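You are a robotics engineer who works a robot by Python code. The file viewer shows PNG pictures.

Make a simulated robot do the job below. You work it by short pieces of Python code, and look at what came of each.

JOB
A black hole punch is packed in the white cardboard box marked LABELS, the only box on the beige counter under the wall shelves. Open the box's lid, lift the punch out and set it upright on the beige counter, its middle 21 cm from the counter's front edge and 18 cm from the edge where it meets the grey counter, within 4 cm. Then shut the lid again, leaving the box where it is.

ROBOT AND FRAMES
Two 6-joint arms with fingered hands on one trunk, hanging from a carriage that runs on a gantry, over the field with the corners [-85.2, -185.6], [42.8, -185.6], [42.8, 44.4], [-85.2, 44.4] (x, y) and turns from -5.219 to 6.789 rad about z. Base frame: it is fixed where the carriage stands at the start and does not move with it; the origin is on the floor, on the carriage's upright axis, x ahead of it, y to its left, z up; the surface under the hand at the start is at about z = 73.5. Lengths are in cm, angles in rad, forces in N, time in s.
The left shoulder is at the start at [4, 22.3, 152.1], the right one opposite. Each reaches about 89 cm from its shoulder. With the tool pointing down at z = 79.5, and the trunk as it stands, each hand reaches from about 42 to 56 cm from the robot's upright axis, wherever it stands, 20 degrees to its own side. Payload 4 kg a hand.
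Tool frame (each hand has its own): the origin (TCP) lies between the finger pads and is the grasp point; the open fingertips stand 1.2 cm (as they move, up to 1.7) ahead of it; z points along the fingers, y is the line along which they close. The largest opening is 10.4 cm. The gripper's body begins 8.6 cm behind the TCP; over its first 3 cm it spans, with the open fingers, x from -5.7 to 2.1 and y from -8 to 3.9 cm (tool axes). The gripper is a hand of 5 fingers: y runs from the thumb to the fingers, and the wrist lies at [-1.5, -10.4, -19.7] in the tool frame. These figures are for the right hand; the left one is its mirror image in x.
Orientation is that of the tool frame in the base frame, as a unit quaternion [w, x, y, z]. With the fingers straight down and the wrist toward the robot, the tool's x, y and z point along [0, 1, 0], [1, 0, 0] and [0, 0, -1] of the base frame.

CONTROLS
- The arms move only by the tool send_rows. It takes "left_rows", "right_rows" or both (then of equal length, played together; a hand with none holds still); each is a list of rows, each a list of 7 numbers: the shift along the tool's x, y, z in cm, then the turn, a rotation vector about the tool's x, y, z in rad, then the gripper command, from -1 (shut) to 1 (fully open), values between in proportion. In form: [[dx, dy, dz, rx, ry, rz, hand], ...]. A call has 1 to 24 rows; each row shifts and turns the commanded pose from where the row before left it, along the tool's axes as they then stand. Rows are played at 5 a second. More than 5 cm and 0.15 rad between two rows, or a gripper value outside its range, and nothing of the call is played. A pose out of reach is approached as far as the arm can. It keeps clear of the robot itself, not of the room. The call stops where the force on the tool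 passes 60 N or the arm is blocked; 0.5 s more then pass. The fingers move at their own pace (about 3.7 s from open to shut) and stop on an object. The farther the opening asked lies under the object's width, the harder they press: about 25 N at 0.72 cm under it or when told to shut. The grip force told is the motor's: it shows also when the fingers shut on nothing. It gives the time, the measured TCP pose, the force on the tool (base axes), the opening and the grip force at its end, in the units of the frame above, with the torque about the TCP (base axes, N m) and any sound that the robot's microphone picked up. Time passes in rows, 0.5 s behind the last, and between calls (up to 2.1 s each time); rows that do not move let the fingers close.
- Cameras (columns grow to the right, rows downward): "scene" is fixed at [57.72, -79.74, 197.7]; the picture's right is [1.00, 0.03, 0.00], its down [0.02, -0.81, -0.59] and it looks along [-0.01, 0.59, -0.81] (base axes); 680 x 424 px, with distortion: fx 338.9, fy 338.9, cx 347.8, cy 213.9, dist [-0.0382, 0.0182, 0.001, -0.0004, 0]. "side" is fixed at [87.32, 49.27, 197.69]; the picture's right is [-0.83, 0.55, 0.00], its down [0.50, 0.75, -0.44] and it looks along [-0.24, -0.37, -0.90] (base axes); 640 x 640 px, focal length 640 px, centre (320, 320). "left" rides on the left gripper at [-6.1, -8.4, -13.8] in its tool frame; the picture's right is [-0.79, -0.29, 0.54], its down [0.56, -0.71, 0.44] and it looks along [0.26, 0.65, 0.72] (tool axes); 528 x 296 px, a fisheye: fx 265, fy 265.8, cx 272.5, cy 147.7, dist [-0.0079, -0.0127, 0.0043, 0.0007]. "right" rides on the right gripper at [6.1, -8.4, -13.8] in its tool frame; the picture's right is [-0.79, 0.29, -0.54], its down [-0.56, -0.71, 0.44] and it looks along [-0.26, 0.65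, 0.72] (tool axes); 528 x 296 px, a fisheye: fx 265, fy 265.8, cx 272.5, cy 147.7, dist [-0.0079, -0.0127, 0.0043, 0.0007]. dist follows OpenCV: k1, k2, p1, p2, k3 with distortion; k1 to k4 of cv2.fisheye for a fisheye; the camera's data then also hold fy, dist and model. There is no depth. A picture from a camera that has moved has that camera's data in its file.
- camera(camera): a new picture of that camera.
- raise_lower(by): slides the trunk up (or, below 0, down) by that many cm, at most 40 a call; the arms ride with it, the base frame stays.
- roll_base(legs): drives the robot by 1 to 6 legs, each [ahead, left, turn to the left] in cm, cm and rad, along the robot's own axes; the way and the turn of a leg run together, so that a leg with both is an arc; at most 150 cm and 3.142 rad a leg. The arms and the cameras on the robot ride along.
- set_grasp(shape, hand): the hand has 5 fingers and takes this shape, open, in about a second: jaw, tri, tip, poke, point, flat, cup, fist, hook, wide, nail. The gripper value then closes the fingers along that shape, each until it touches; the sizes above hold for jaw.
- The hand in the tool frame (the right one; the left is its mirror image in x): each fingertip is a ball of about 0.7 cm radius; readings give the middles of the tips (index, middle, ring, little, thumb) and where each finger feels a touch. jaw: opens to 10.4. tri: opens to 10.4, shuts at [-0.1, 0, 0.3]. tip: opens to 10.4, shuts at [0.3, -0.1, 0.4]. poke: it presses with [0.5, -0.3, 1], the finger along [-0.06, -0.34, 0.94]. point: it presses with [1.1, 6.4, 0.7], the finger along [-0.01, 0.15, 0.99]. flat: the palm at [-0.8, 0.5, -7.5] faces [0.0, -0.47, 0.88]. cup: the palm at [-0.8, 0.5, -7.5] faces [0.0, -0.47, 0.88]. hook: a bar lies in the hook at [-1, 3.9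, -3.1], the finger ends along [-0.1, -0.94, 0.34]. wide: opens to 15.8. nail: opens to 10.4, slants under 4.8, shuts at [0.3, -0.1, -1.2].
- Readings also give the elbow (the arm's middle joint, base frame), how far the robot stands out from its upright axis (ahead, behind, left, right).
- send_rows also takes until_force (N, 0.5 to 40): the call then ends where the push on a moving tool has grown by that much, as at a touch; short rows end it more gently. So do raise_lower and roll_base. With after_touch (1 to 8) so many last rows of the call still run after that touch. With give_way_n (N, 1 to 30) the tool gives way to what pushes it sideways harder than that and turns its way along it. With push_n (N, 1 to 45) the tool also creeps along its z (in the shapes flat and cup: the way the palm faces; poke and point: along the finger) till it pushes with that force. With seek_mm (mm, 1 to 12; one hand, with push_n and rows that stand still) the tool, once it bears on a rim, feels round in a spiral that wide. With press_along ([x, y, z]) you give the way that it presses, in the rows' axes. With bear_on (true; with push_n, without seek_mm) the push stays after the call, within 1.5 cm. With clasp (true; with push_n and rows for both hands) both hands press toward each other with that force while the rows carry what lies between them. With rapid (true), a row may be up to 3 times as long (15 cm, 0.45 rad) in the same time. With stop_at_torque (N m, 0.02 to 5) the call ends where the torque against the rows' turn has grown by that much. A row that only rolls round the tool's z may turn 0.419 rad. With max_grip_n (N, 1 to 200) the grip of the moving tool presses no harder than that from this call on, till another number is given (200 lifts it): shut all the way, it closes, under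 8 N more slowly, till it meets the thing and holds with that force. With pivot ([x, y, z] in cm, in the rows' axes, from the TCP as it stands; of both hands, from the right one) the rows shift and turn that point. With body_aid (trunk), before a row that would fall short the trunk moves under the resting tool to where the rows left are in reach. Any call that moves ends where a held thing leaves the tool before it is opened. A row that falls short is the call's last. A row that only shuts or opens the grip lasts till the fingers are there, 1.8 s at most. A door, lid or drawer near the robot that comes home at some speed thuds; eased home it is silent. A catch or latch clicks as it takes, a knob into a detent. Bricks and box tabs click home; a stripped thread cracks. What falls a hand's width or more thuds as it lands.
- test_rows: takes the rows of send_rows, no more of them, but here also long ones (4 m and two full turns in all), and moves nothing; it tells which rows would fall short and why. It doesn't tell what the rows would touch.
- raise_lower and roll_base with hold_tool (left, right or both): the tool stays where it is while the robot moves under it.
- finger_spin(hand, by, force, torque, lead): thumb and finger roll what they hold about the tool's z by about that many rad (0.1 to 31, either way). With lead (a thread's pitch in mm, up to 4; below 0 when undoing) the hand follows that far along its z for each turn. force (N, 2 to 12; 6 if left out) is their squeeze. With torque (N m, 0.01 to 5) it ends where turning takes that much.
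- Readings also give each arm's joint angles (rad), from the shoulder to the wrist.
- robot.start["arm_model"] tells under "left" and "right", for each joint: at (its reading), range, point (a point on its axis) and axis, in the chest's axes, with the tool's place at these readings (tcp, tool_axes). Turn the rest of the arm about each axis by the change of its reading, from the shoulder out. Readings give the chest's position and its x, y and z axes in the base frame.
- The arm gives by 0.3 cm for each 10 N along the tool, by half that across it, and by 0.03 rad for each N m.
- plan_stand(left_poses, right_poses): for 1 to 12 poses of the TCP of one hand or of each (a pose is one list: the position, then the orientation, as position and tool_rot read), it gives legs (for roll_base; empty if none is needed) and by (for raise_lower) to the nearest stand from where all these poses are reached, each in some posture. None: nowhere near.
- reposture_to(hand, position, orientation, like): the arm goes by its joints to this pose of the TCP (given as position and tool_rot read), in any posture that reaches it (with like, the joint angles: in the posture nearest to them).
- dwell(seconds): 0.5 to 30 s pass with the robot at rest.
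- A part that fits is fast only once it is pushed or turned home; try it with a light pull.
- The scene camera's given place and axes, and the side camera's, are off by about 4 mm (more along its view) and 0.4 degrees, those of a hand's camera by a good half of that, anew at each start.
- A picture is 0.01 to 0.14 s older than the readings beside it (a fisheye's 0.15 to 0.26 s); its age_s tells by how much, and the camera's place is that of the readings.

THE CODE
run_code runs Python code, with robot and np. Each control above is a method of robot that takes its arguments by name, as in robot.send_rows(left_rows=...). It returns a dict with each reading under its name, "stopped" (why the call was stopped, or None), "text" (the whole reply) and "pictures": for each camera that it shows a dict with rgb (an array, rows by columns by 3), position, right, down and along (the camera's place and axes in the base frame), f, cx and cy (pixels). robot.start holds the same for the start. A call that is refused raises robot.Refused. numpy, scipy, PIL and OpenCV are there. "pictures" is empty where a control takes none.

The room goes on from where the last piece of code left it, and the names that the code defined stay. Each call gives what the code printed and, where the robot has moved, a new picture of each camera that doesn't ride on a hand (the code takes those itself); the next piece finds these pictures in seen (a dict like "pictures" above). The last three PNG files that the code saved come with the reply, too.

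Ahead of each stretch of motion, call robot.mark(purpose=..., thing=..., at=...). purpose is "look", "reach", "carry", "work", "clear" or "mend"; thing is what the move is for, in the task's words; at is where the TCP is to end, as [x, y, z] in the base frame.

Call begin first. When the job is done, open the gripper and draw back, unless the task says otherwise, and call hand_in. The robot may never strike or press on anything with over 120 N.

Request:
begin()

```text
The code runs in /workdir/runs/start0.
time: 0.0
left_position: [55.99, 32.12, 133.8]
left_tool_rot: [-0.001, 0.707, 0.707, 0.0]
left_force: [0.2, -0.3, 0.4]
left_torque: [0.04, -0.01, -0.03]
left_finger_gap: 10.36
left_grip_force: 0.1
left_shape: jaw
left_fingertips: [[-1.14, 5.77, 0.26], [0.98, 5.83, 0.35], [3.07, 5.94, 0.04], [5.45, 5.47, -1.8], [0.03, -5.9, 0.14]]
left_joint angles: [0.677, 0.199, 0.0, 1.963, 0.218, -1.986, 0.084]
left_elbow: [27.56, 29.13, 128.01]
right_position: [59.85, -17.45, 98.1]
right_tool_rot: [0.0, 0.707, 0.707, 0.0]
right_force: [-0.3, 0.2, 0.1]
right_torque: [0.0, -0.01, -0.02]
right_finger_gap: 10.39
right_grip_force: 0.2
right_shape: jaw
right_fingertips: [[1.18, 5.8, 0.3], [-1.01, 5.83, 0.43], [-3.14, 5.88, 0.01], [-5.45, 5.54, -1.8], [0.0, -5.88, 0.15]]
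right_joint angles: [0.344, -0.199, 0.0, 1.189, -0.244, -0.895, 0.094]
right_elbow: [18.22, -15.77, 121.46]
trunk travel left (down, up): [-69.4, 10.6]
robot x, y, heading: [0.35, 0.18, 0.002]
stands out: [67.4, 9.4, 38.3, 28.8]
chest position: [-0.08, -0.02, 152.25]
chest axes: [[1.0, 0.0, 0.0], [0.0, 1.0, 0.0], [0.0, 0.0, 1.0]]
at 0 s; pictures: scene, side
```

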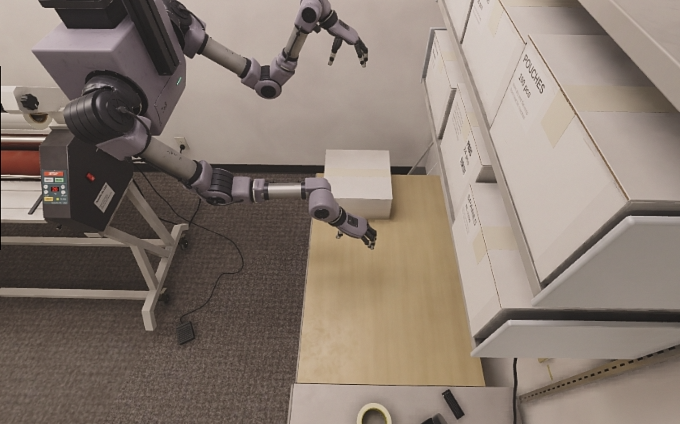

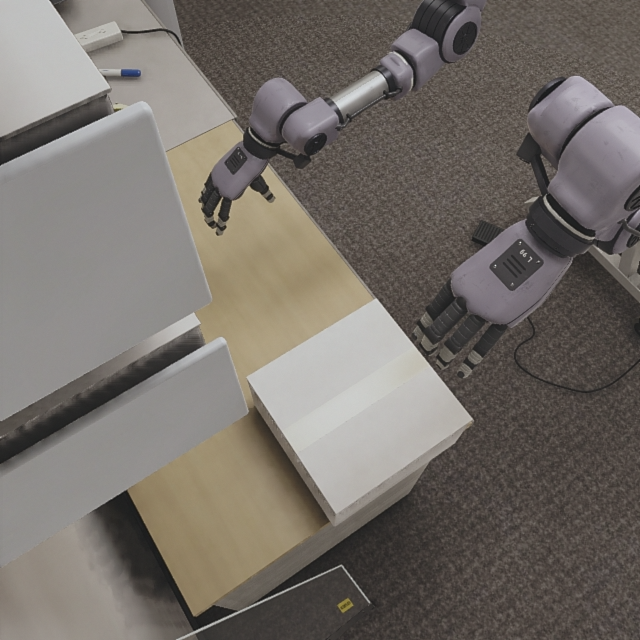

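```python
from PIL import Image
import cv2, json
print(robot.start.keys())
print(robot.start['arm_model'])
P={}
for c in ['scene','side','left','right']:
    r=robot.camera(camera=c)
    p=r['pictures'][c]; P[c]=p
    print(c,{k:v for k,v in p.items() if k!='rgb'})
def sv(img,name,box=None,s=3):
    im=Image.fromarray(np.asarray(img).astype(np.uint8))
    if box: im=im.crop(box)
    im=im.resize((int(im.width*s),int(im.height*s)),Image.LANCZOS); im.save(name)
sv(P['scene']['rgb'],'a.png',(280,120,480,260),6)
sv(P['left']['rgb'],'b.png',None,2.5)
sv(P['right']['rgb'],'c.png',None,2.5)
```

```text
dict_keys(['stopped', 'text', 'time', 'left_position', 'left_tool_rot', 'left_force', 'left_torque', 'left_finger_gap', 'left_grip_force', 'left_shape', 'left_fingertips', 'left_joint angles', 'left_elbow', 'right_position', 'right_tool_rot', 'right_force', 'right_torque', 'right_finger_gap', 'right_grip_force', 'right_shape', 'right_fingertips', 'right_joint angles', 'right_elbow', 'trunk travel left (down, up)', 'robot x, y, heading', 'stands out', 'chest position', 'chest axes', 'pictures', 'arm_model'])
{'left': {'at': [0.67719, 0.19914, 0.0, 1.96384, 0.21799, -1.98688, 0.08325], 'range': [[-1.15192, 2.96706], [-0.40143, 2.56563], [0.0, 0.0], [0.03491, 2.51327], [-2.86234, 2.86234], [-2.00713, 2.00713], [-3.00197, 3.00197]], 'point': [[4.0, 15.24, 0.0], [4.0, 22.3, 0.0], [10.34, 24.34, -7.88], [27.49, 29.11, -24.39], [34.91, 28.91, -17.19], [45.5, 33.56, 1.43], [48.81, 33.56, -2.97]], 'axis': [[0.0, -1.0, 0.0], [0.7794, 0.0, 0.6266], [0.0, 0.0, 0.0], [0.124, -0.9802, -0.1542], [-0.4847, 0.0758, -0.8714], [-0.0662, -0.9966, -0.0498], [-0.6018, 0.0, 0.7987]], 'slides': [False, False, False, False, False, False, False], 'tcp': [55.95, 32.06, -18.3], 'tool_axes': [[-0.0002, 1.0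, -0.0002], [1.0, 0.0002, 0.0], [0.0, -0.0002, -1.0]]}, 'right': {'at': [0.34383, -0.19879, 0.0, 1.18909, -0.24382, -0.89605, 0.09442], 'range': [[-1.15192, 2.96706], [-0.40143, 2.56563], [0.0, 0.0], [0.03491, 2.51327], [-2.86234, 2.86234], [-2.00713, 2.00713], [-3.00197, 3.00197]], 'point': [[4.0, -15.23, 0.0], [4.0, -22.3, 0.0], [7.41, -20.26, -9.53], [18.22, -15.5, -30.74], [27.94, -14.22, -34.02], [49.35, -18.9, -34.31], [52.66, -18.9, -38.7]], 'axis': [[0.0, -1.0, 0.0], [-0.9415, 0.0, -0.3371], [0.0, 0.0, 0.0], [0.0666, -0.9803, -0.186], [0.9968, 0.0736, -0.0309], [0.0752, -0.9956, 0.0566], [0.6019, 0.0001, -0.7986]], 'slides': [False, False, False, False, False, False, False], 'tcp': [59.79, -17.4, -54.04], 'tool_axes': [[0.0, 1.0, 0.0001], [1.0, 0.0, 0.0001], [0.0001, 0.0001, -1.0]]}}
scene {'position': array([ 57.72, -79.74, 197.7 ]), 'right': array([0.9997, 0.0255, 0.    ]), 'down': array([ 0.0206, -0.8087, -0.5878]), 'along': array([-0.015 ,  0.5877, -0.809 ]), 'f': 338.9, 'cx': 347.8, 'cy': 213.9, 'fy': 338.9, 'dist': array([-0.0382,  0.0182,  0.001 , -0.0004,  0.    ]), 'model': 'radial', 'age_s': 0.104}
side {'position': array([ 87.32,  49.27, 197.69]), 'right': array([-0.8336,  0.5524,  0.    ]), 'down': array([ 0.4963,  0.7489, -0.4391]), 'along': array([-0.2425, -0.366 , -0.8985]), 'f': 639.9, 'cx': 320.0, 'cy': 320.0, 'age_s': 0.123}
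left {'position': array([ 47.52,  25.93, 147.76]), 'right': array([-0.2867, -0.7899, -0.542 ]), 'down': array([-0.7064,  0.5565, -0.4374]), 'along': array([ 0.6471,  0.2574, -0.7176]), 'f': 265.0, 'cx': 272.5, 'cy': 147.7, 'fy': 265.8, 'dist': array([-0.0079, -0.0127,  0.0043,  0.0007]), 'model': 'fisheye', 'age_s': 0.24}
right {'position': array([ 51.51, -11.37, 111.86]), 'right': array([ 0.2892, -0.7887,  0.5424]), 'down': array([-0.7067, -0.5581, -0.4347]), 'along': array([ 0.6457, -0.2576, -0.7189]), 'f': 265.0, 'cx': 272.5, 'cy': 147.7, 'fy': 265.8, 'dist': array([-0.0079, -0.0127,  0.0043,  0.0007]), 'model': 'fisheye', 'age_s': 0.171}
at 0 s; pictures: a.png, b.png, c.png
```

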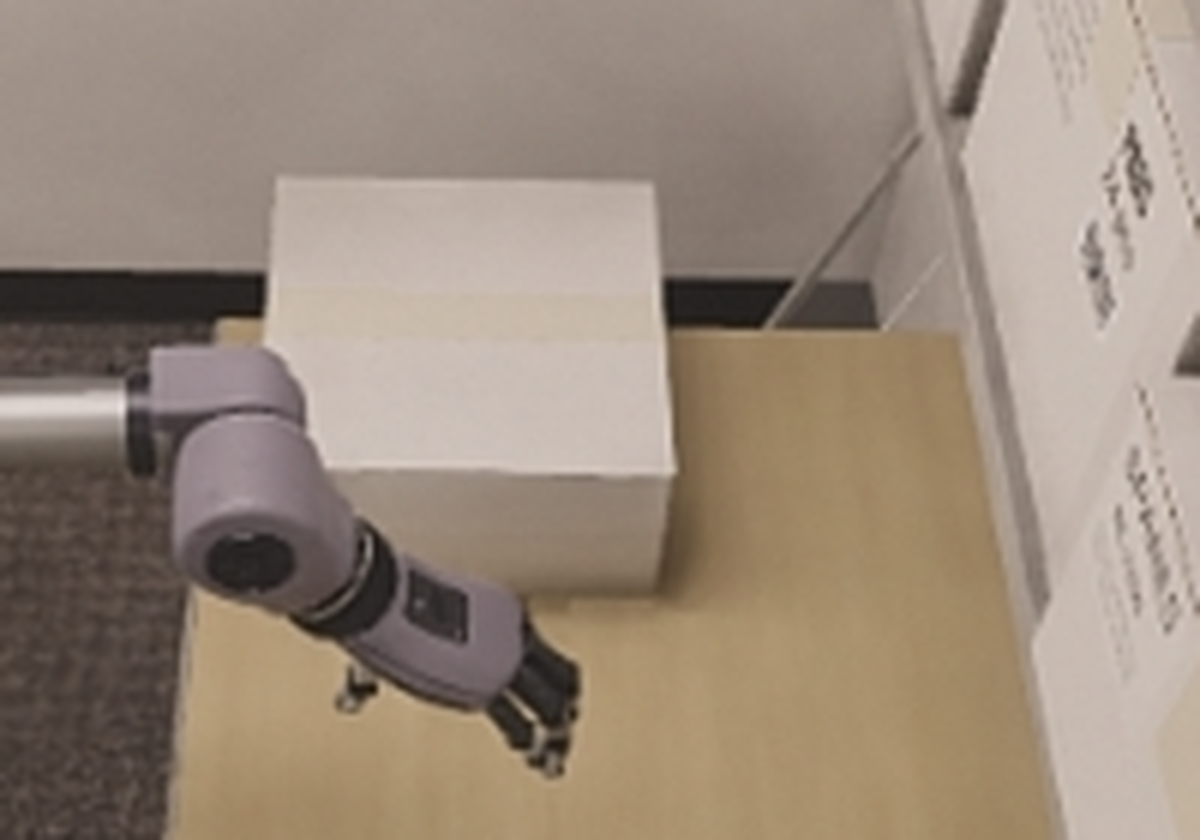

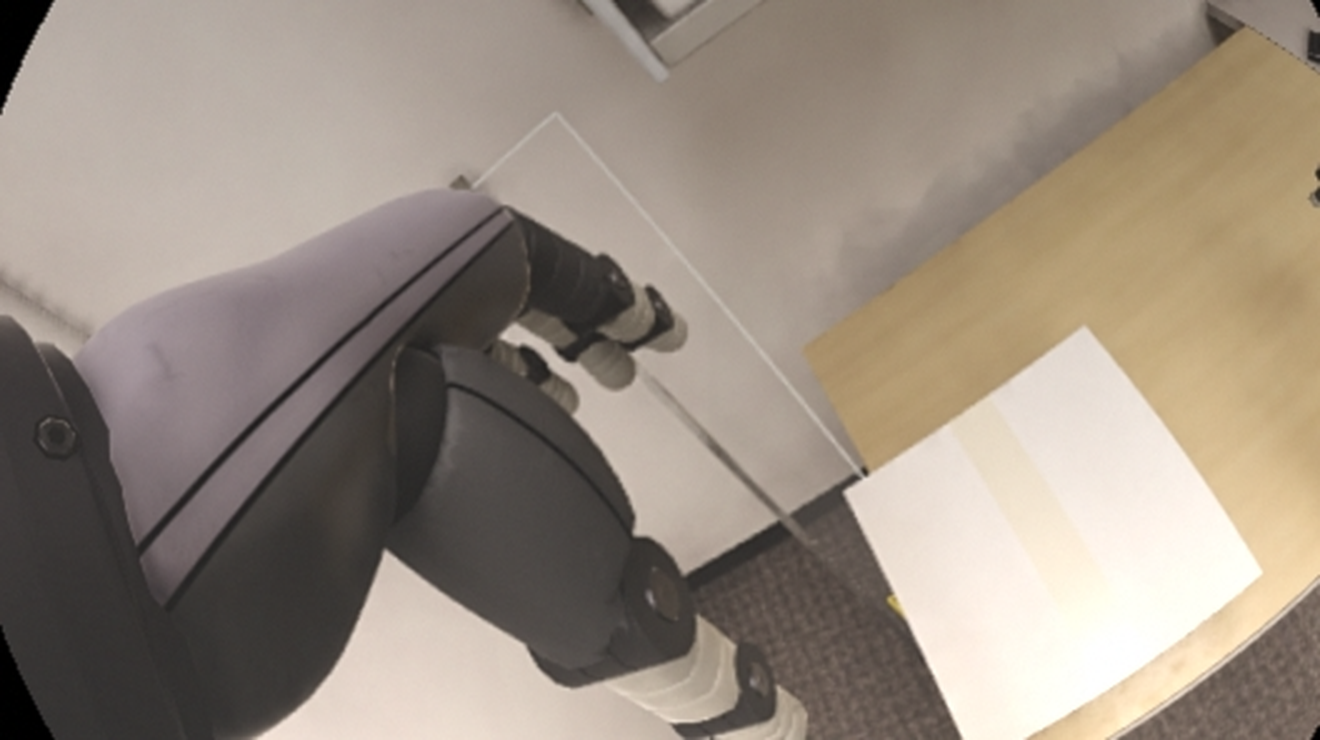

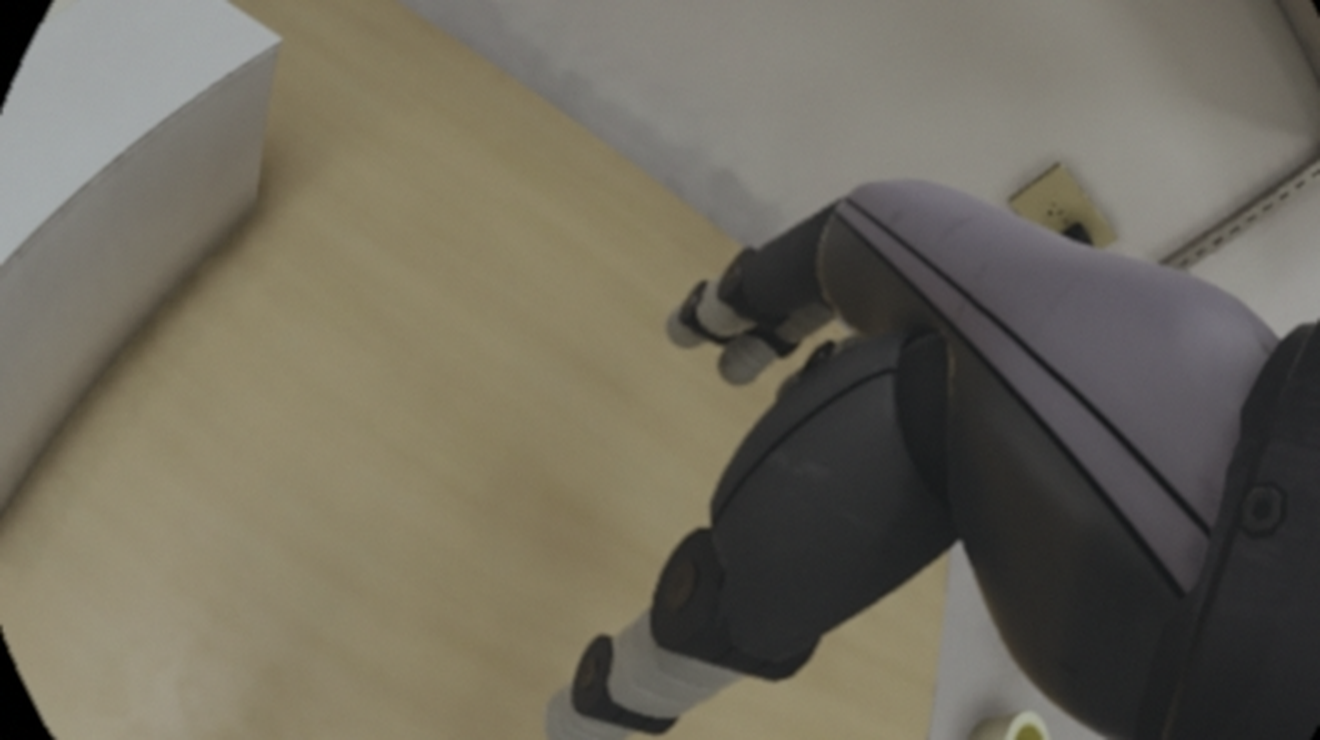

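```python
sv(P['side']['rgb'],'a.png',(230,280,490,540),5)
sv(P['side']['rgb'],'b.png',(310,400,490,540),8)
sv(P['scene']['rgb'],'c.png',None,2.2)
```

```text
at 0 s; pictures: a.png, b.png, c.png
```

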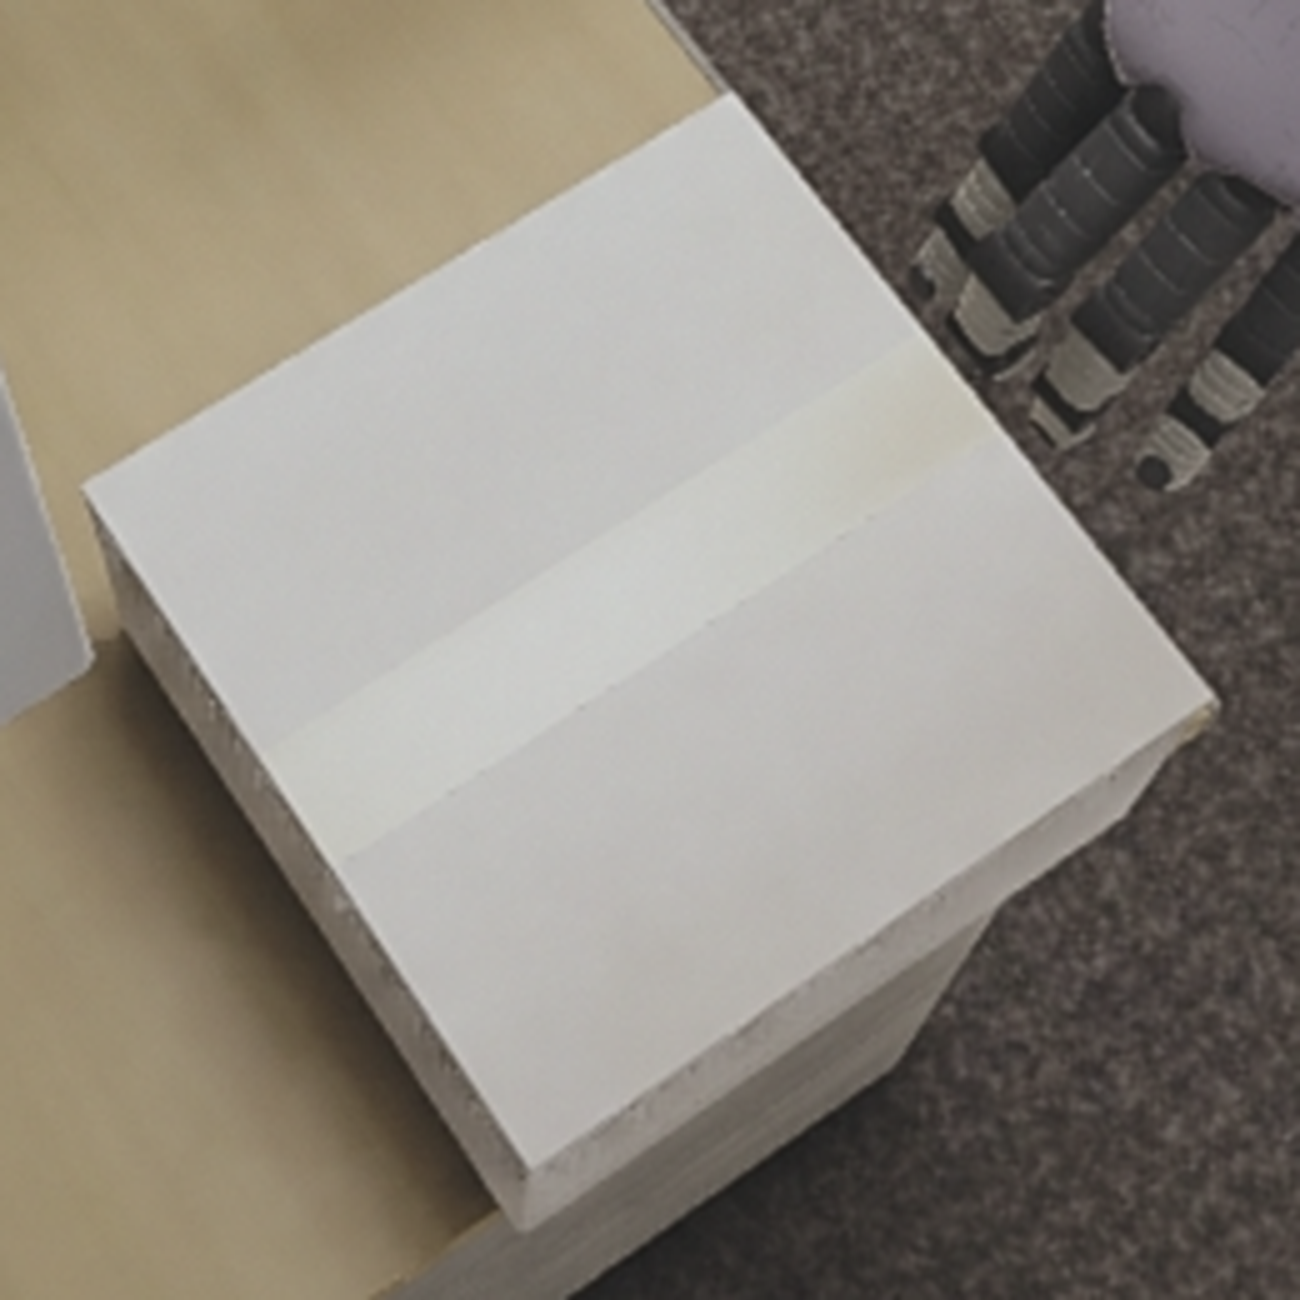

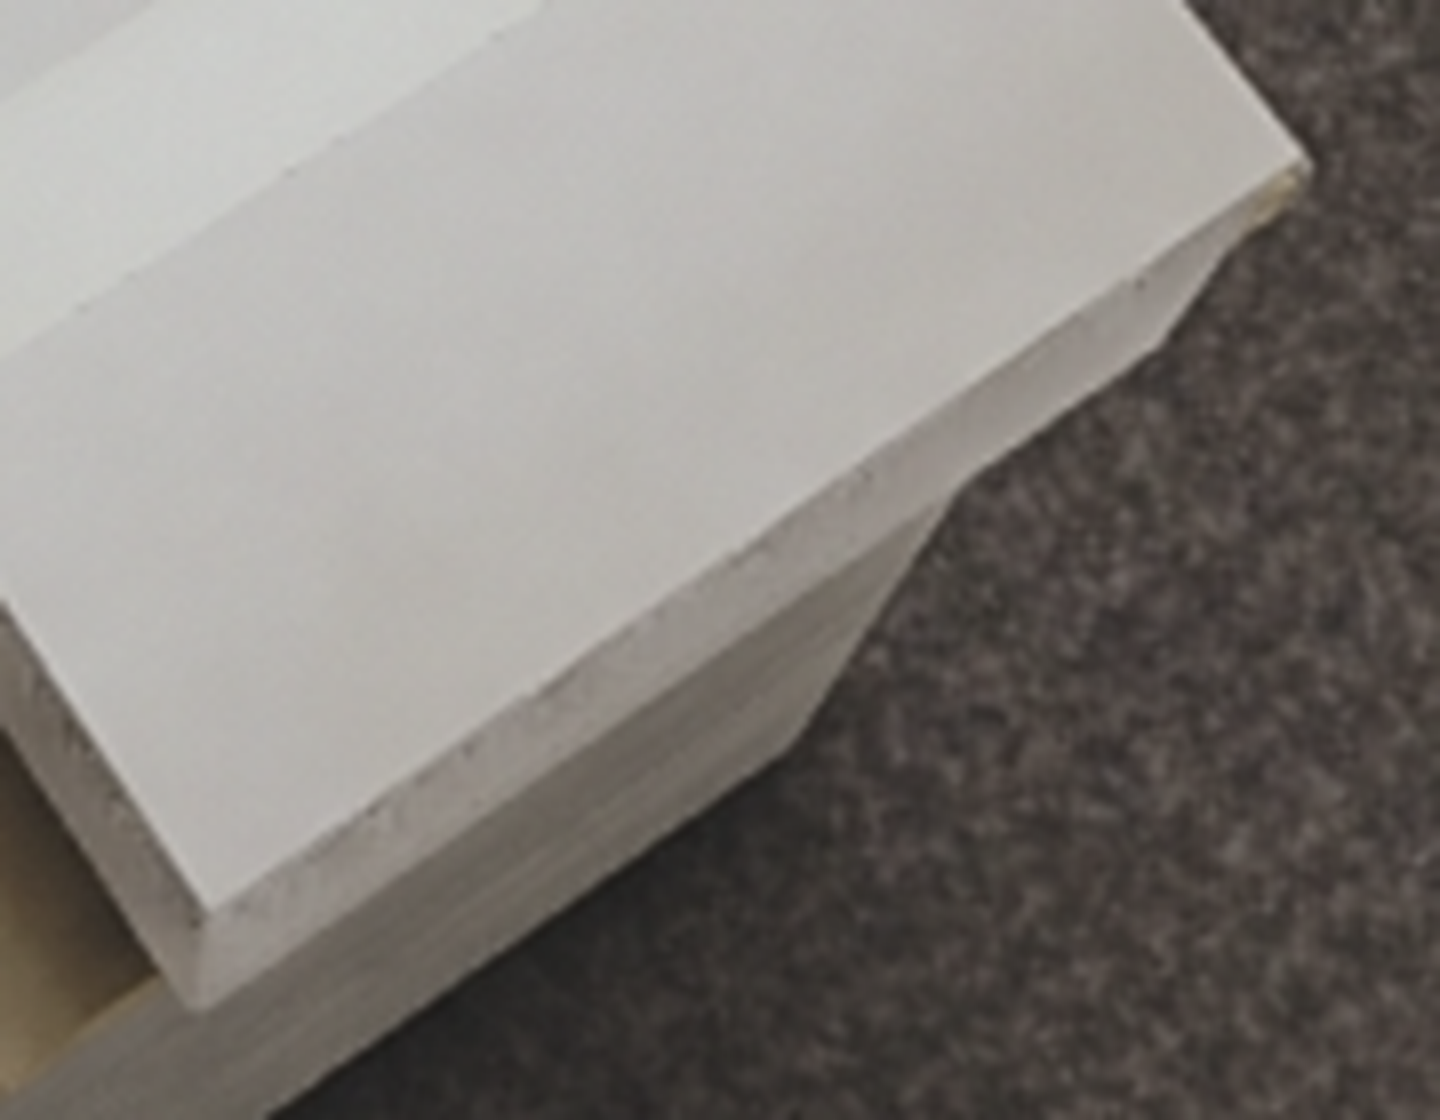

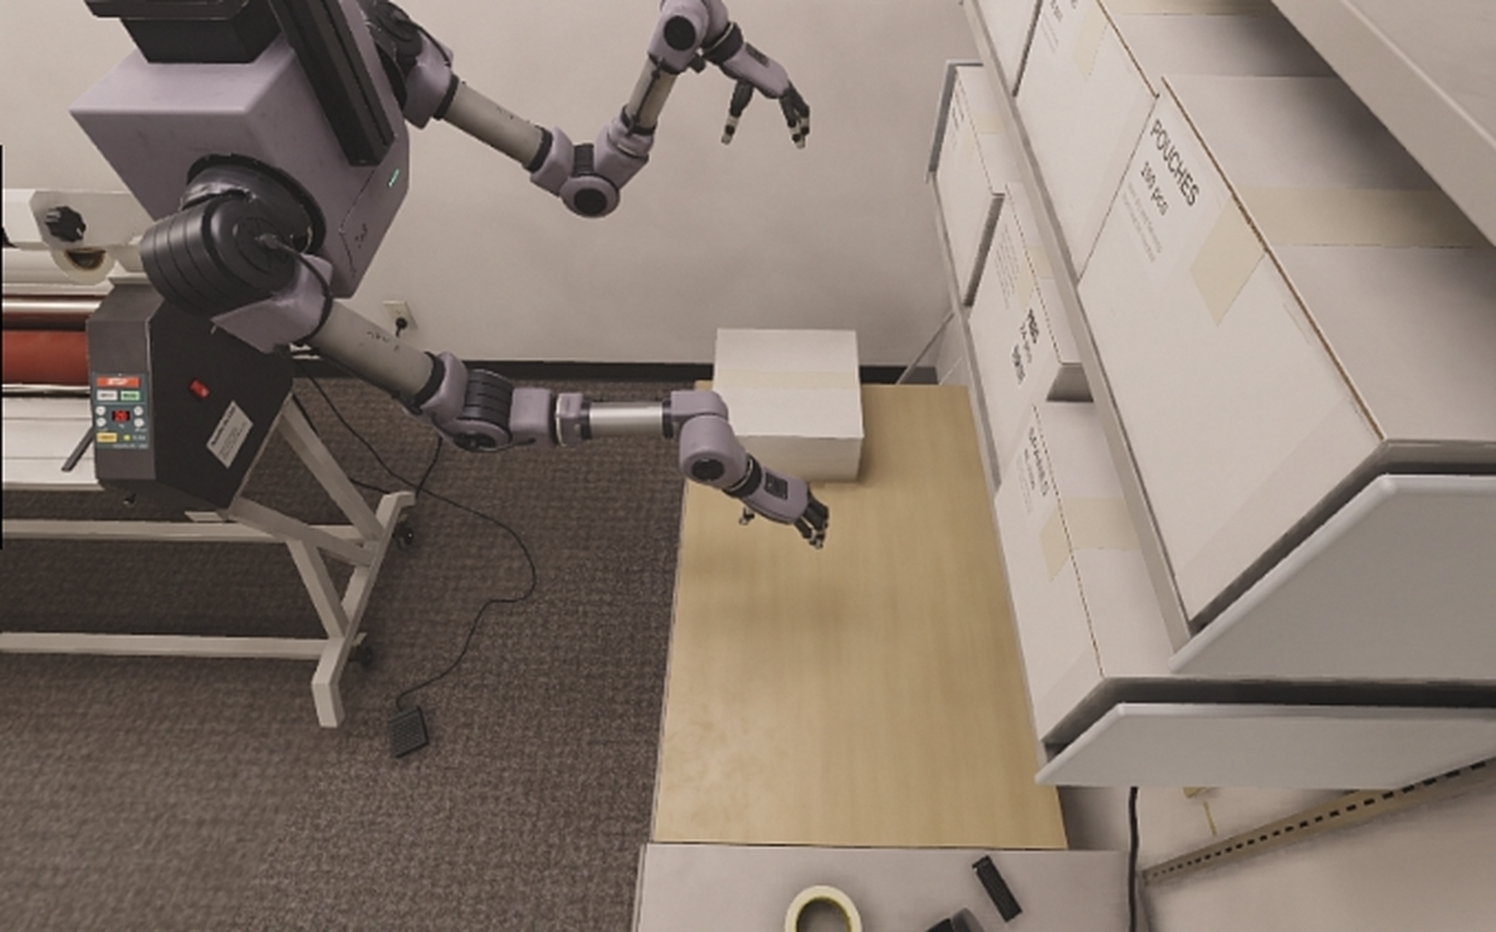

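```python
from scipy.spatial.transform import Rotation as Rot
np.set_printoptions(precision=2,suppress=True,linewidth=160)
def KD(p):
    K=np.array([[p['f'],0,p['cx']],[0,p.get('fy',p['f']),p['cy']],[0,0,1.]])
    return K,(np.array(p['dist'],float) if 'dist' in p else None)
def ray(p,uv):
    K,D=KD(p); pt=np.array([[uv]],float)
    if p.get('model')=='fisheye': n=cv2.fisheye.undistortPoints(pt,K,D)[0,0]
    else: n=cv2.undistortPoints(pt,K,D)[0,0]
    d=n[0]*np.array(p['right'])+n[1]*np.array(p['down'])+np.array(p['along'])
    return np.array(p['position'],float),d/np.linalg.norm(d)
def proj(p,X):
    X=np.atleast_2d(np.array(X,float)); K,D=KD(p)
    c=(X-p['position'])@np.array([p['right'],p['down'],p['along']]).T
    if p.get('model')=='fisheye': return cv2.fisheye.projectPoints(c[None],np.zeros(3),np.zeros(3),K,D)[0][0]
    return cv2.projectPoints(c,np.zeros(3),np.zeros(3),K,D)[0][:,0]
def onz(p,uv,z):
    o,d=ray(p,uv); return o+d*(z-o[2])/d[2]
def tri(*obs):
    A=np.zeros((3,3));b=np.zeros(3);R=[]
    for p,uv in obs:
        o,d=ray(p,uv);M=np.eye(3)-np.outer(d,d);A+=M;b+=M@o;R.append((o,M))
    X=np.linalg.solve(A,b); return X,[round(float(np.linalg.norm(M@(X-o))),2) for o,M in R]
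S,D_,L,Rr=P['scene'],P['side'],P['left'],P['right']
sc=lambda x,y:(280+x/6-.5,120+y/6-.5)
sd=lambda x,y:(230+x/5-.5,280+y/5-.5)
h=lambda x,y:(x/2.5-.5,y/2.5-.5)
print('back right',tri((S,sc(677,473)),(D_,sd(84,486)),(L,h(1085,325)),(Rr,h(283,39))))
print('back left',tri((S,sc(654,181)),(D_,sd(531,1168)),(L,h(843,491))))
print('front left',tri((S,sc(277,176)),(D_,sd(1217,698))))
print('front right',tri((L,h(1262,573)),(D_,sd(731,92))))
print('bottom back right',tri((S,sc(657,596)),(Rr,h(257,203)),(D_,sd(120,628))))
print('bottom BL',onz(D_,sd(525,1232),73.5),'bottom FL',onz(D_,sd(1125,815),73.5))
s2=lambda x,y:(x/2.2-.5,y/2.2-.5)
for n,uv in [('near front',s2(653,842)),('near back',s2(1066,848)),('far front',sc(217,320)),('far back',sc(958,335))]:
    print(n,onz(S,uv,73.5))
print('side corner',onz(D_,(234,120),73.5),onz(D_,(167,151),73.5),onz(D_,(195,616),73.5))
print(tri((S,s2(653,842)),(D_,(234,120))))
print('shelf lower corner',tri((S,s2(930,175)),(D_,(247,412)),(L,h(665,78))),tri((S,s2(948,63)),(D_,(223,338))))
```

```text
back right (array([74.71,  7.34, 89.27]), [0.96, 0.76, 0.4, 0.19])
back left (array([74.67, 36.07, 89.35]), [1.18, 0.75, 0.48])
front left (array([45.28, 36.08, 88.6 ]), [0.82, 0.82])
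front right (array([46.07,  6.8 , 88.03]), [0.19, 0.19])
bottom back right (array([74.87,  7.73, 74.47]), [1.03, 0.34, 0.89])
bottom BL [75.17 35.83 73.5 ] bottom FL [46.53 35.81 73.5 ]
near front [ 39.97 -59.57  73.5 ]
near back [102.8 -59.   73.5]
far front [38.8  35.32 73.5 ]
far back [100.11  35.29  73.5 ]
side corner [ 40.73 -60.73  73.5 ] [ 59.66 -61.17  73.5 ] [104.22  34.9   73.5 ]
(array([ 40.59, -59.85,  74.47]), [0.49, 0.49])
shelf lower corner (array([ 81.39,  26.83, 130.88]), [0.67, 0.65, 0.33]) (array([ 81.  ,  26.33, 148.58]), [0.83, 0.83])
at 0 s; pictures: none, as the robot has not moved
```

```python
def avg(c,n=6):
    ims=[]
    for i in range(n):
        p=robot.camera(camera=c)['pictures'][c]; ims.append(p['rgb'].astype(float))
    p=dict(p); p['rgb']=np.mean(ims,0); return p
for c in P: P[c]=avg(c)
S,D_,L,Rr=P['scene'],P['side'],P['left'],P['right']
def en(img,lo,hi): return np.clip((img-lo)/(hi-lo)*255,0,255)
sv(en(Rr['rgb'],40,190),'a.png',(0,0,150,130),8)
sv(en(D_['rgb'],40,210),'b.png',(420,385,490,455),16)
sv(en(S['rgb'],100,230),'c.png',(315,140,405,225),13)
for uv in [sd(84,486),sd(531,1168),sd(1217,698),sd(731,92)]: print(onz(D_,uv,88.5))
for uv in [h(1085,325),h(843,491),h(1262,573)]: print(onz(L,uv,88.5))
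print(onz(Rr,h(283,39),88.5),onz(Rr,h(257,203),73.5))
```

```text
[75.38  6.96 88.5 ]
[75.33 35.88 88.5 ]
[46.1  35.94 88.5 ]
[46.26  6.77 88.5 ]
[75.51  6.97 88.5 ]
[75.6  36.32 88.5 ]
[46.04  7.14 88.5 ]
[75.26  8.   88.5 ] [75.76  8.57 73.5 ]
at 0 s; pictures: a.png, b.png, c.png
```

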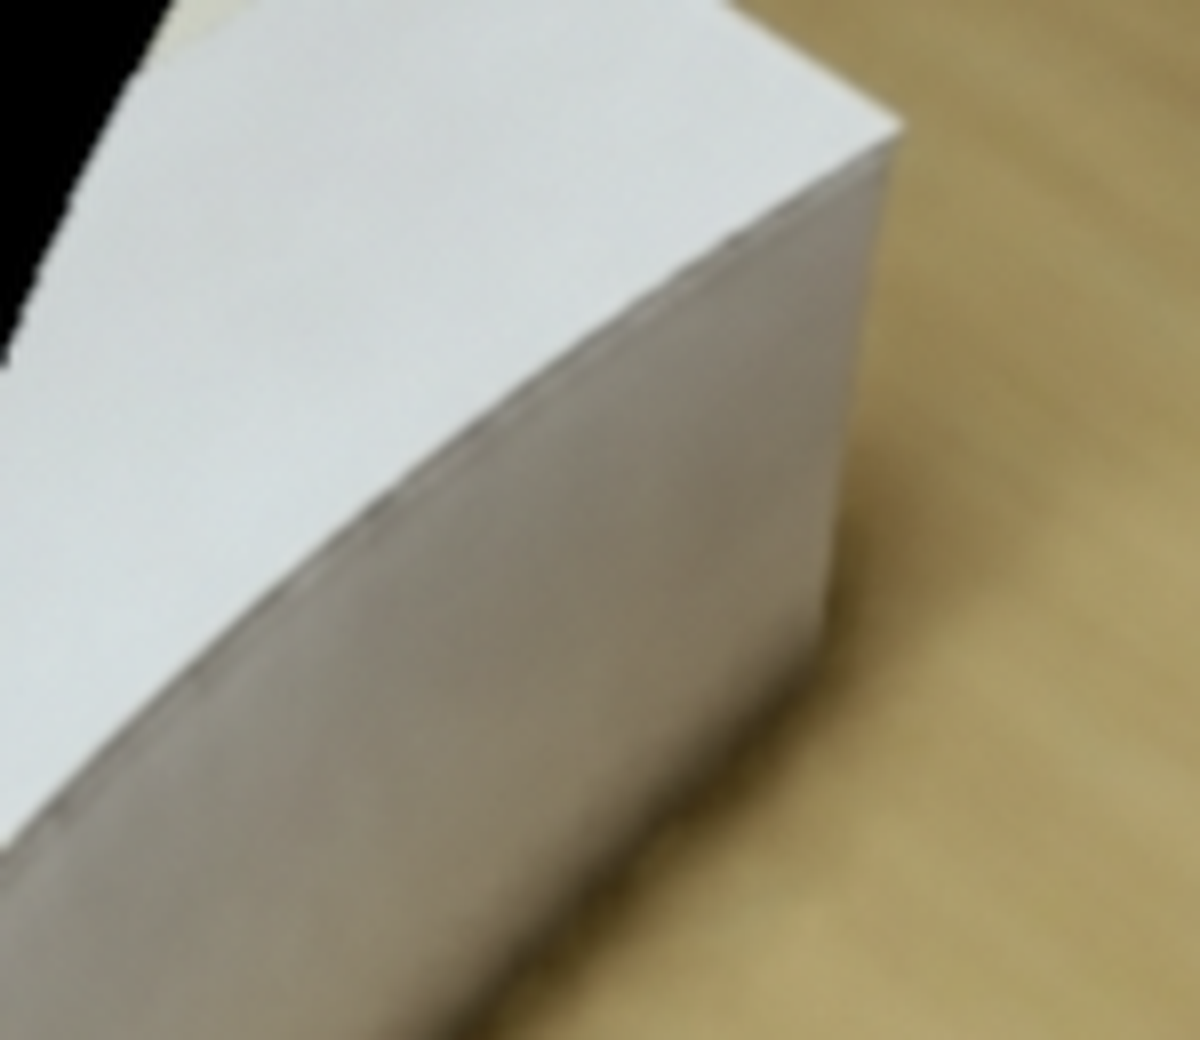

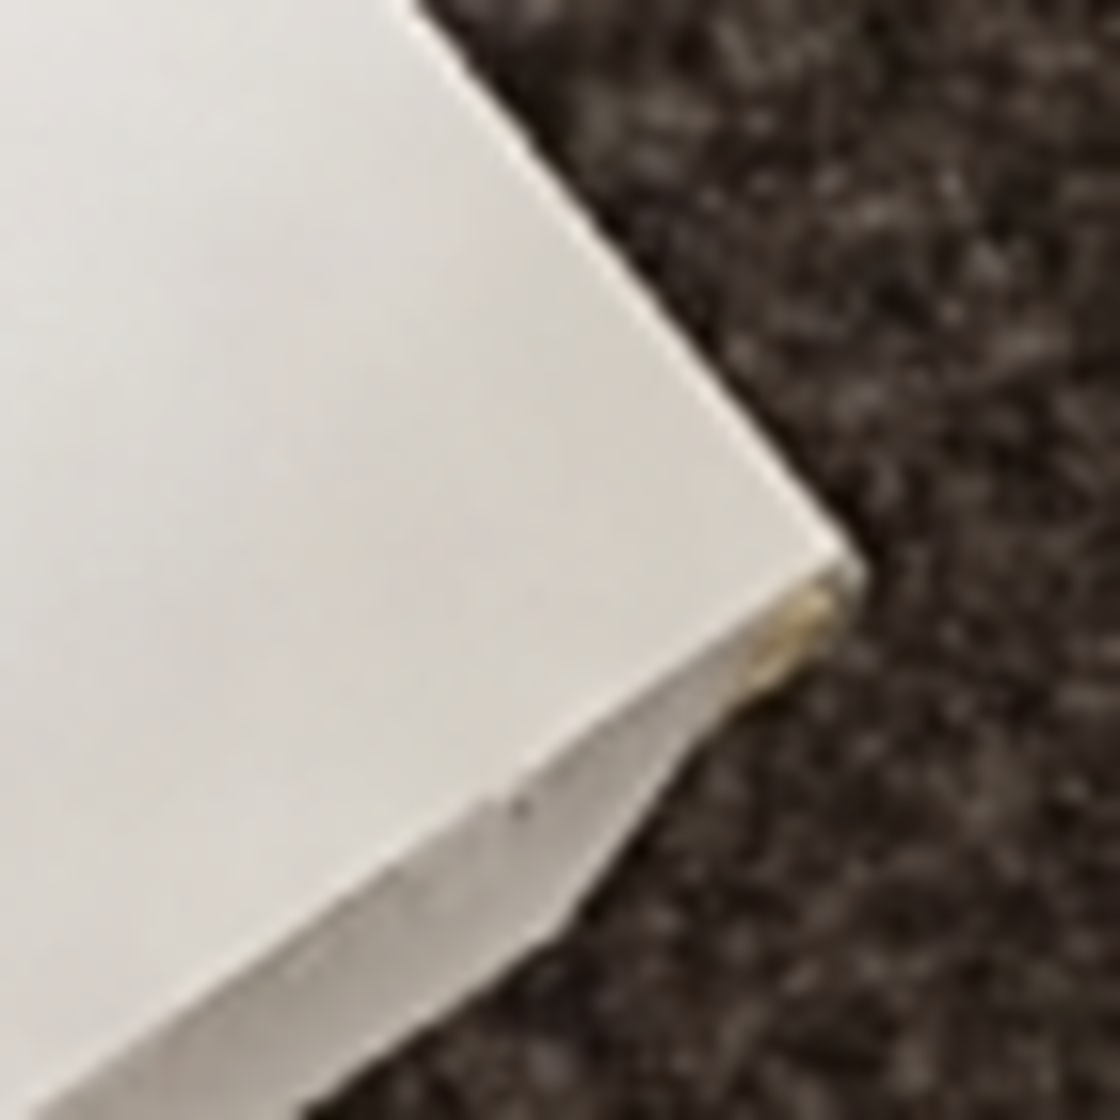

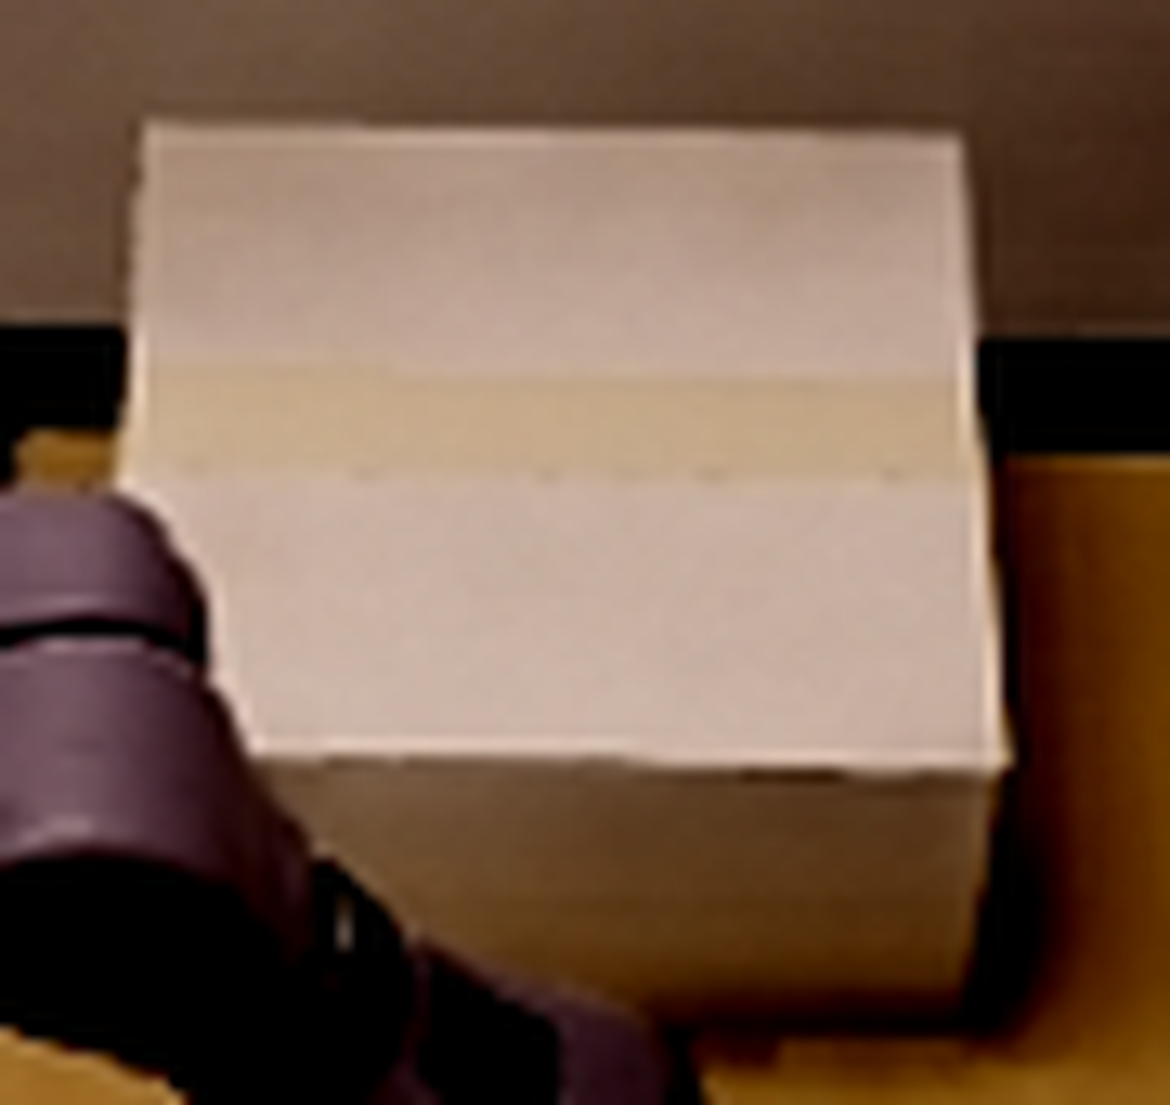

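```python
from scipy.optimize import least_squares
AM=robot.start['arm_model']
def rodr(a,t):
    a=np.asarray(a,float);n=np.linalg.norm(a)
    if n<1e-9: return np.eye(3)
    a=a/n;K=np.array([[0,-a[2],a[1]],[a[2],0,-a[0]],[-a[1],a[0],0]])
    return np.eye(3)+np.sin(t)*K+(1-np.cos(t))*K@K
def fk(side,q,full=False):
    m=AM[side];R=np.eye(3);t=np.zeros(3);pts=[];axs=[]
    for i in range(7):
        p=np.array(m['point'][i]);pts.append(R@p+t);axs.append(R@np.array(m['axis'][i]))
        Ri=rodr(m['axis'][i],q[i]-m['at'][i]);t=t+R@(p-Ri@p);R=R@Ri
    pos=R@np.array(m['tcp'])+t;Rt=R@np.array(m['tool_axes']).T
    return (pos,Rt,np.array(pts),np.array(axs)) if full else (pos,Rt)
def Rz(a): return rodr([0,0,1],a)
def Ry(a): return rodr([0,1,0],a)
def Rx(a): return rodr([1,0,0],a)
IDX=[0,1,3,4,5,6]
def ik(side,pos,R,st,q0):
    # st=(x,y,heading,chest z)
    C=Rz(st[2]);p=C.T@(np.array(pos)-np.array([st[0],st[1],st[3]]));Rc=C.T@R
    rg=np.array(AM[side]['range']);q=np.array(q0,float)
    for it in range(60):
        a,b,pts,axs=fk(side,q,True)
        e=np.r_[p-a,20*Rot.from_matrix(Rc@b.T).as_rotvec()]
        if np.linalg.norm(e)<0.01: break
        J=np.array([np.r_[np.cross(axs[i],a-pts[i]),20*axs[i]] for i in IDX]).T
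        dq=np.linalg.solve(J.T@J+0.5*np.eye(6),J.T@e);dq*=min(1,0.4/np.abs(dq).max())
        q[IDX]+=dq;q[3]=max(q[3],0.05)
    mg=np.minimum(q-rg[:,0],rg[:,1]-q)[IDX].min()
    return q,np.linalg.norm(e),mg,(C@pts.T).T+np.array([st[0],st[1],st[3]])
R0=np.array([[0,1,0],[1,0,0],[0,0,-1.]]).T
def ori(tilt_deg,yaw_deg=0,roll_deg=0):
    # tilt: angle of tool z below the horizontal (90 = straight down)
    return Rz(np.radians(yaw_deg))@Ry(np.radians(tilt_deg-90))@R0@Rz(np.radians(roll_deg))
print(ori(25))
qL=robot.start['left_joint angles'];qR=robot.start['right_joint angles']
print('wall',onz(S,(250,173),0),onz(S,(400,175),0),'laminator feet',onz(S,(150,330),5),onz(S,(185,226),10))
print('acrylic',tri((L,h(556,113)),(D_,(175,639))), tri((D_,(342,566)),(L,h(880,490))))
TH=np.array([0,-5.9,0.15])
def lidposes(y0,yaw=0):
    out=[]
    for phi,tl in [(-3,25),(20,32),(45,45),(70,60),(95,72)]:
        R=ori(tl,yaw);f=np.radians(phi);r=30 if phi<0 else 27
        th=np.array([75.3-r*np.cos(f),y0,88.5+r*np.sin(f)])
        out.append((th-R@TH,R))
    return out
for st in [(0,0,0,137),(8,15,0.15,132),(10,12,0.25,130),(12,20,0.1,130)]:
    print(st);q=qL
    for p,R in lidposes(29):
        q,e,mg,pts=ik('left',p,R,st,q);print(' L',q,round(e,2),round(mg,2),pts[3],pts[5])
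    for p,R in [((61,21,79),ori(90)),((61,21,79),ori(90,90)),((61,21,97),ori(90)),((61,21,97),ori(90,90)),((61,-42,79),ori(90)),((61,-42,79),ori(90,-40))]:
        q,e,mg,pts=ik('right',p,R,st,qR);print(' R',q,round(e,2),round(mg,2),pts[3],pts[5])
```

```text
[[ 0.    0.42  0.91]
 [ 1.    0.    0.  ]
 [ 0.    0.91 -0.42]]
wall [-24.55 102.04   0.  ] [ 94.22 102.83  -0.  ] laminator feet [-56.2 -24.1   5. ] [-54.91  43.84  10.  ]
acrylic (array([100.79,  38.79, 124.36]), [2.81, 2.81]) (array([79.17, 38.63, 72.71]), [3.93, 3.93])
(0, 0, 0, 137)
 L [-0.3   0.05  0.    1.57  0.05  0.51  0.  ] 0.0 0.45 [ -3.2   24.08 103.27] [25.4  30.5  91.21]
 L [-0.21  0.08  0.    1.86 -0.29  0.01  0.37] 0.63 0.49 [ -0.36  24.73 102.82] [ 30.72  30.41 104.48]
 L [ 0.14  0.59  0.    1.97 -2.89  0.64  3.51] 0.0 -0.51 [ 10.89  41.44 109.08] [ 38.93  30.5  118.42]
 L [ 0.64  0.39  0.    1.55 -2.75  1.02  3.13] 0.0 -0.13 [ 25.34  35.37 113.19] [ 52.18  30.5  128.81]
 L [ 1.19  0.23  0.    0.61 -2.84  0.87  2.89] 0.0 0.02 [ 36.18  30.29 127.32] [ 67.17  30.49 132.89]
 R [ 1.03 -0.6   0.    0.05 -1.61 -0.54  1.87] 29.52 -0.2 [ 28.48  -2.19 123.22] [ 53.62  14.86 116.75]
 R [ 0.93 -0.47  0.    0.14  0.23 -0.83 -1.17] 14.21 -0.07 [ 26.18  -6.32 115.88] [ 54.15   1.35 103.02]
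 R [ 1.06 -0.74  0.    0.05 -1.   -0.82  1.17] 3.09 -0.34 [ 27.63   0.96 127.3 ] [ 51.25  19.25 118.47]
 R [ 0.99 -0.56  0.    0.51  0.23 -1.24 -1.07] 5.03 -0.16 [ 32.62  -4.43 129.59] [ 59.83   6.84 117.38]
 R [ 0.52  0.26  0.    0.79  0.41 -0.71 -0.28] 0.0 0.67 [ 23.22 -31.28 109.74] [ 50.56 -43.5   98.73]
 R [ 0.53  0.14  0.    0.69 -0.39 -0.73  0.88] 0.0 0.55 [ 23.85 -27.22 109.16] [ 52.04 -36.44  98.73]
(8, 15, 0.15, 132)
 L [-0.54 -0.18  0.    1.99  2.39 -0.4  -2.54] 0.0 0.22 [ -5.    29.38 101.36] [25.4 30.5 91.2]
 L [-0.45 -0.8   0.    2.34  0.84 -0.67 -1.48] 0.0 -0.4 [  4.72  12.15 109.03] [ 30.66  30.5  104.41]
 L [ 0.01 -1.04  0.    2.25 -0.07 -0.88 -1.  ] 0.0 -0.64 [ 16.3    8.73 114.73] [ 38.93  30.5  118.43]
 L [ 0.58 -0.68  0.    1.77 -0.46 -1.17 -0.26] 0.0 -0.28 [ 28.89  18.86 111.28] [ 52.18  30.5  128.81]
 L [ 1.05 -0.43  0.    1.04 -0.33 -1.16  0.09] 0.0 -0.03 [ 39.07  27.78 119.02] [ 67.18  30.5  132.9 ]
 R [ 0.18 -0.57  0.    1.19 -0.85 -0.83  0.48] 0.0 -0.17 [ 20.47  13.08 103.98] [50.56 19.5  98.73]
 R [ 0.48 -0.3   0.    1.11  0.36 -1.43 -1.32] 0.0 0.11 [ 31.4    6.12 104.15] [62.5  10.56 98.73]
 R [ 0.25 -0.82  0.    1.6  -0.91 -1.2   0.13] 0.0 -0.42 [ 20.11  19.72 109.98] [ 50.56  19.5  116.73]
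 R [ 0.55 -0.4   0.    1.56  0.29 -1.91 -1.11] 0.01 0.0 [ 32.34   9.57 106.58] [ 62.49  10.56 116.73]
 R [ 0.03  0.82  0.    1.18  0.99 -0.7  -0.22] 0.0 1.14 [ 22.72 -30.87 108.72] [ 50.56 -43.5   98.73]
 R [ 0.03  0.67  0.    1.23  0.2  -0.86  0.87] 0.0 1.07 [ 22.37 -27.05 105.19] [ 52.04 -36.44  98.73]
(10, 12, 0.25, 130)
 L [-0.57 -0.24  0.    2.13  1.94 -0.44 -2.11] 0.0 0.17 [ -4.63  23.01 100.16] [25.4 30.5 91.2]
 L [-0.44 -0.84  0.    2.4   0.79 -0.83 -1.43] 0.0 -0.43 [  7.89   8.14 107.79] [ 30.66  30.5  104.41]
 L [ 0.05 -1.1   0.    2.29 -0.06 -1.02 -1.07] 0.0 -0.7 [ 19.57   5.8  114.57] [ 38.93  30.5  118.43]
 L [ 0.61 -0.74  0.    1.79 -0.43 -1.23 -0.34] 0.0 -0.34 [ 30.61  16.37 110.88] [ 52.18  30.5  128.81]
 L [ 1.08 -0.49  0.    1.04 -0.3  -1.19  0.03] 0.0 -0.08 [ 39.68  26.02 118.23] [ 67.18  30.5  132.9 ]
 R [ 0.11 -0.6   0.    1.33 -0.9  -0.89  0.51] 0.0 -0.2 [ 20.53  11.83 102.18] [50.56 19.5  98.73]
 R [ 0.37 -0.3   0.    1.34  0.33 -1.51 -1.23] 0.0 0.1 [ 31.21   4.81 100.45] [62.49 10.56 98.73]
 R [ 0.22 -0.87  0.    1.69 -0.99 -1.23  0.16] 0.01 -0.47 [ 20.39  18.77 108.97] [ 50.56  19.5  116.73]
 R [ 0.51 -0.4   0.    1.72  0.26 -1.97 -1.03] 0.0 0.0 [ 33.5    8.86 103.75] [ 62.49  10.56 116.73]
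 R [-0.45  1.06  0.    1.47  0.9  -0.44  0.31] 0.0 0.71 [ 22.39 -38.79 113.44] [ 50.56 -43.5   98.73]
 R [-0.33  0.87  0.    1.51  0.23 -0.88  1.25] 0.01 0.82 [ 21.68 -35.23 108.1 ] [ 52.04 -36.44  98.73]
(12, 20, 0.1, 130)
 L [-0.73 -0.39  0.    2.11  2.22 -0.52 -2.52] 0.0 0.01 [ -3.8   27.6  104.31] [25.4 30.5 91.2]
 L [-0.75 -1.24  0.    2.47  1.04 -1.02 -1.92] 0.0 -0.84 [ 11.69   9.62 119.89] [ 30.66  30.5  104.4 ]
 L [-0.56 -2.18  0.    2.46  0.3  -1.23 -2.37] 0.0 -1.78 [ 29.61  15.9  145.14] [ 38.93  30.5  118.43]
 L [-0.56 -2.69  0.    2.02 -0.03 -0.63 -2.71] 0.0 -2.29 [ 34.07  29.61 154.74] [ 52.18  30.5  128.81]
 L [-0.84 -2.87  0.    1.32 -0.18  0.01 -2.75] 0.44 -2.47 [ 41.2   36.19 149.97] [ 67.1   30.28 132.78]
 R [ 0.01 -0.64  0.    1.47 -0.77 -0.87  0.21] 0.0 -0.24 [ 19.54  18.97 102.42] [50.56 19.5  98.73]
 R [ 0.33 -0.31  0.    1.4   0.34 -1.62 -1.35] 0.0 0.09 [30.66  9.91 99.98] [62.5  10.56 98.73]
 R [ 0.12 -0.95  0.    1.83 -0.92 -1.2  -0.12] 0.0 -0.55 [ 20.84  26.67 110.59] [ 50.56  19.5  116.73]
 R [ 0.47 -0.42  0.    1.77  0.29 -2.08 -1.14] 0.0 -0.08 [ 33.77  13.82 103.4 ] [ 62.5   10.56 116.73]
 R [-0.    0.92  0.    1.17  1.16 -0.71 -0.34] 0.0 1.14 [ 23.91 -28.64 109.03] [ 50.56 -43.5   98.73]
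 R [-0.03  0.77  0.    1.28  0.33 -0.83  0.82] 0.0 1.12 [ 22.86 -25.48 105.29] [ 52.04 -36.44  98.73]
at 0 s; pictures: none, as the robot has not moved
```

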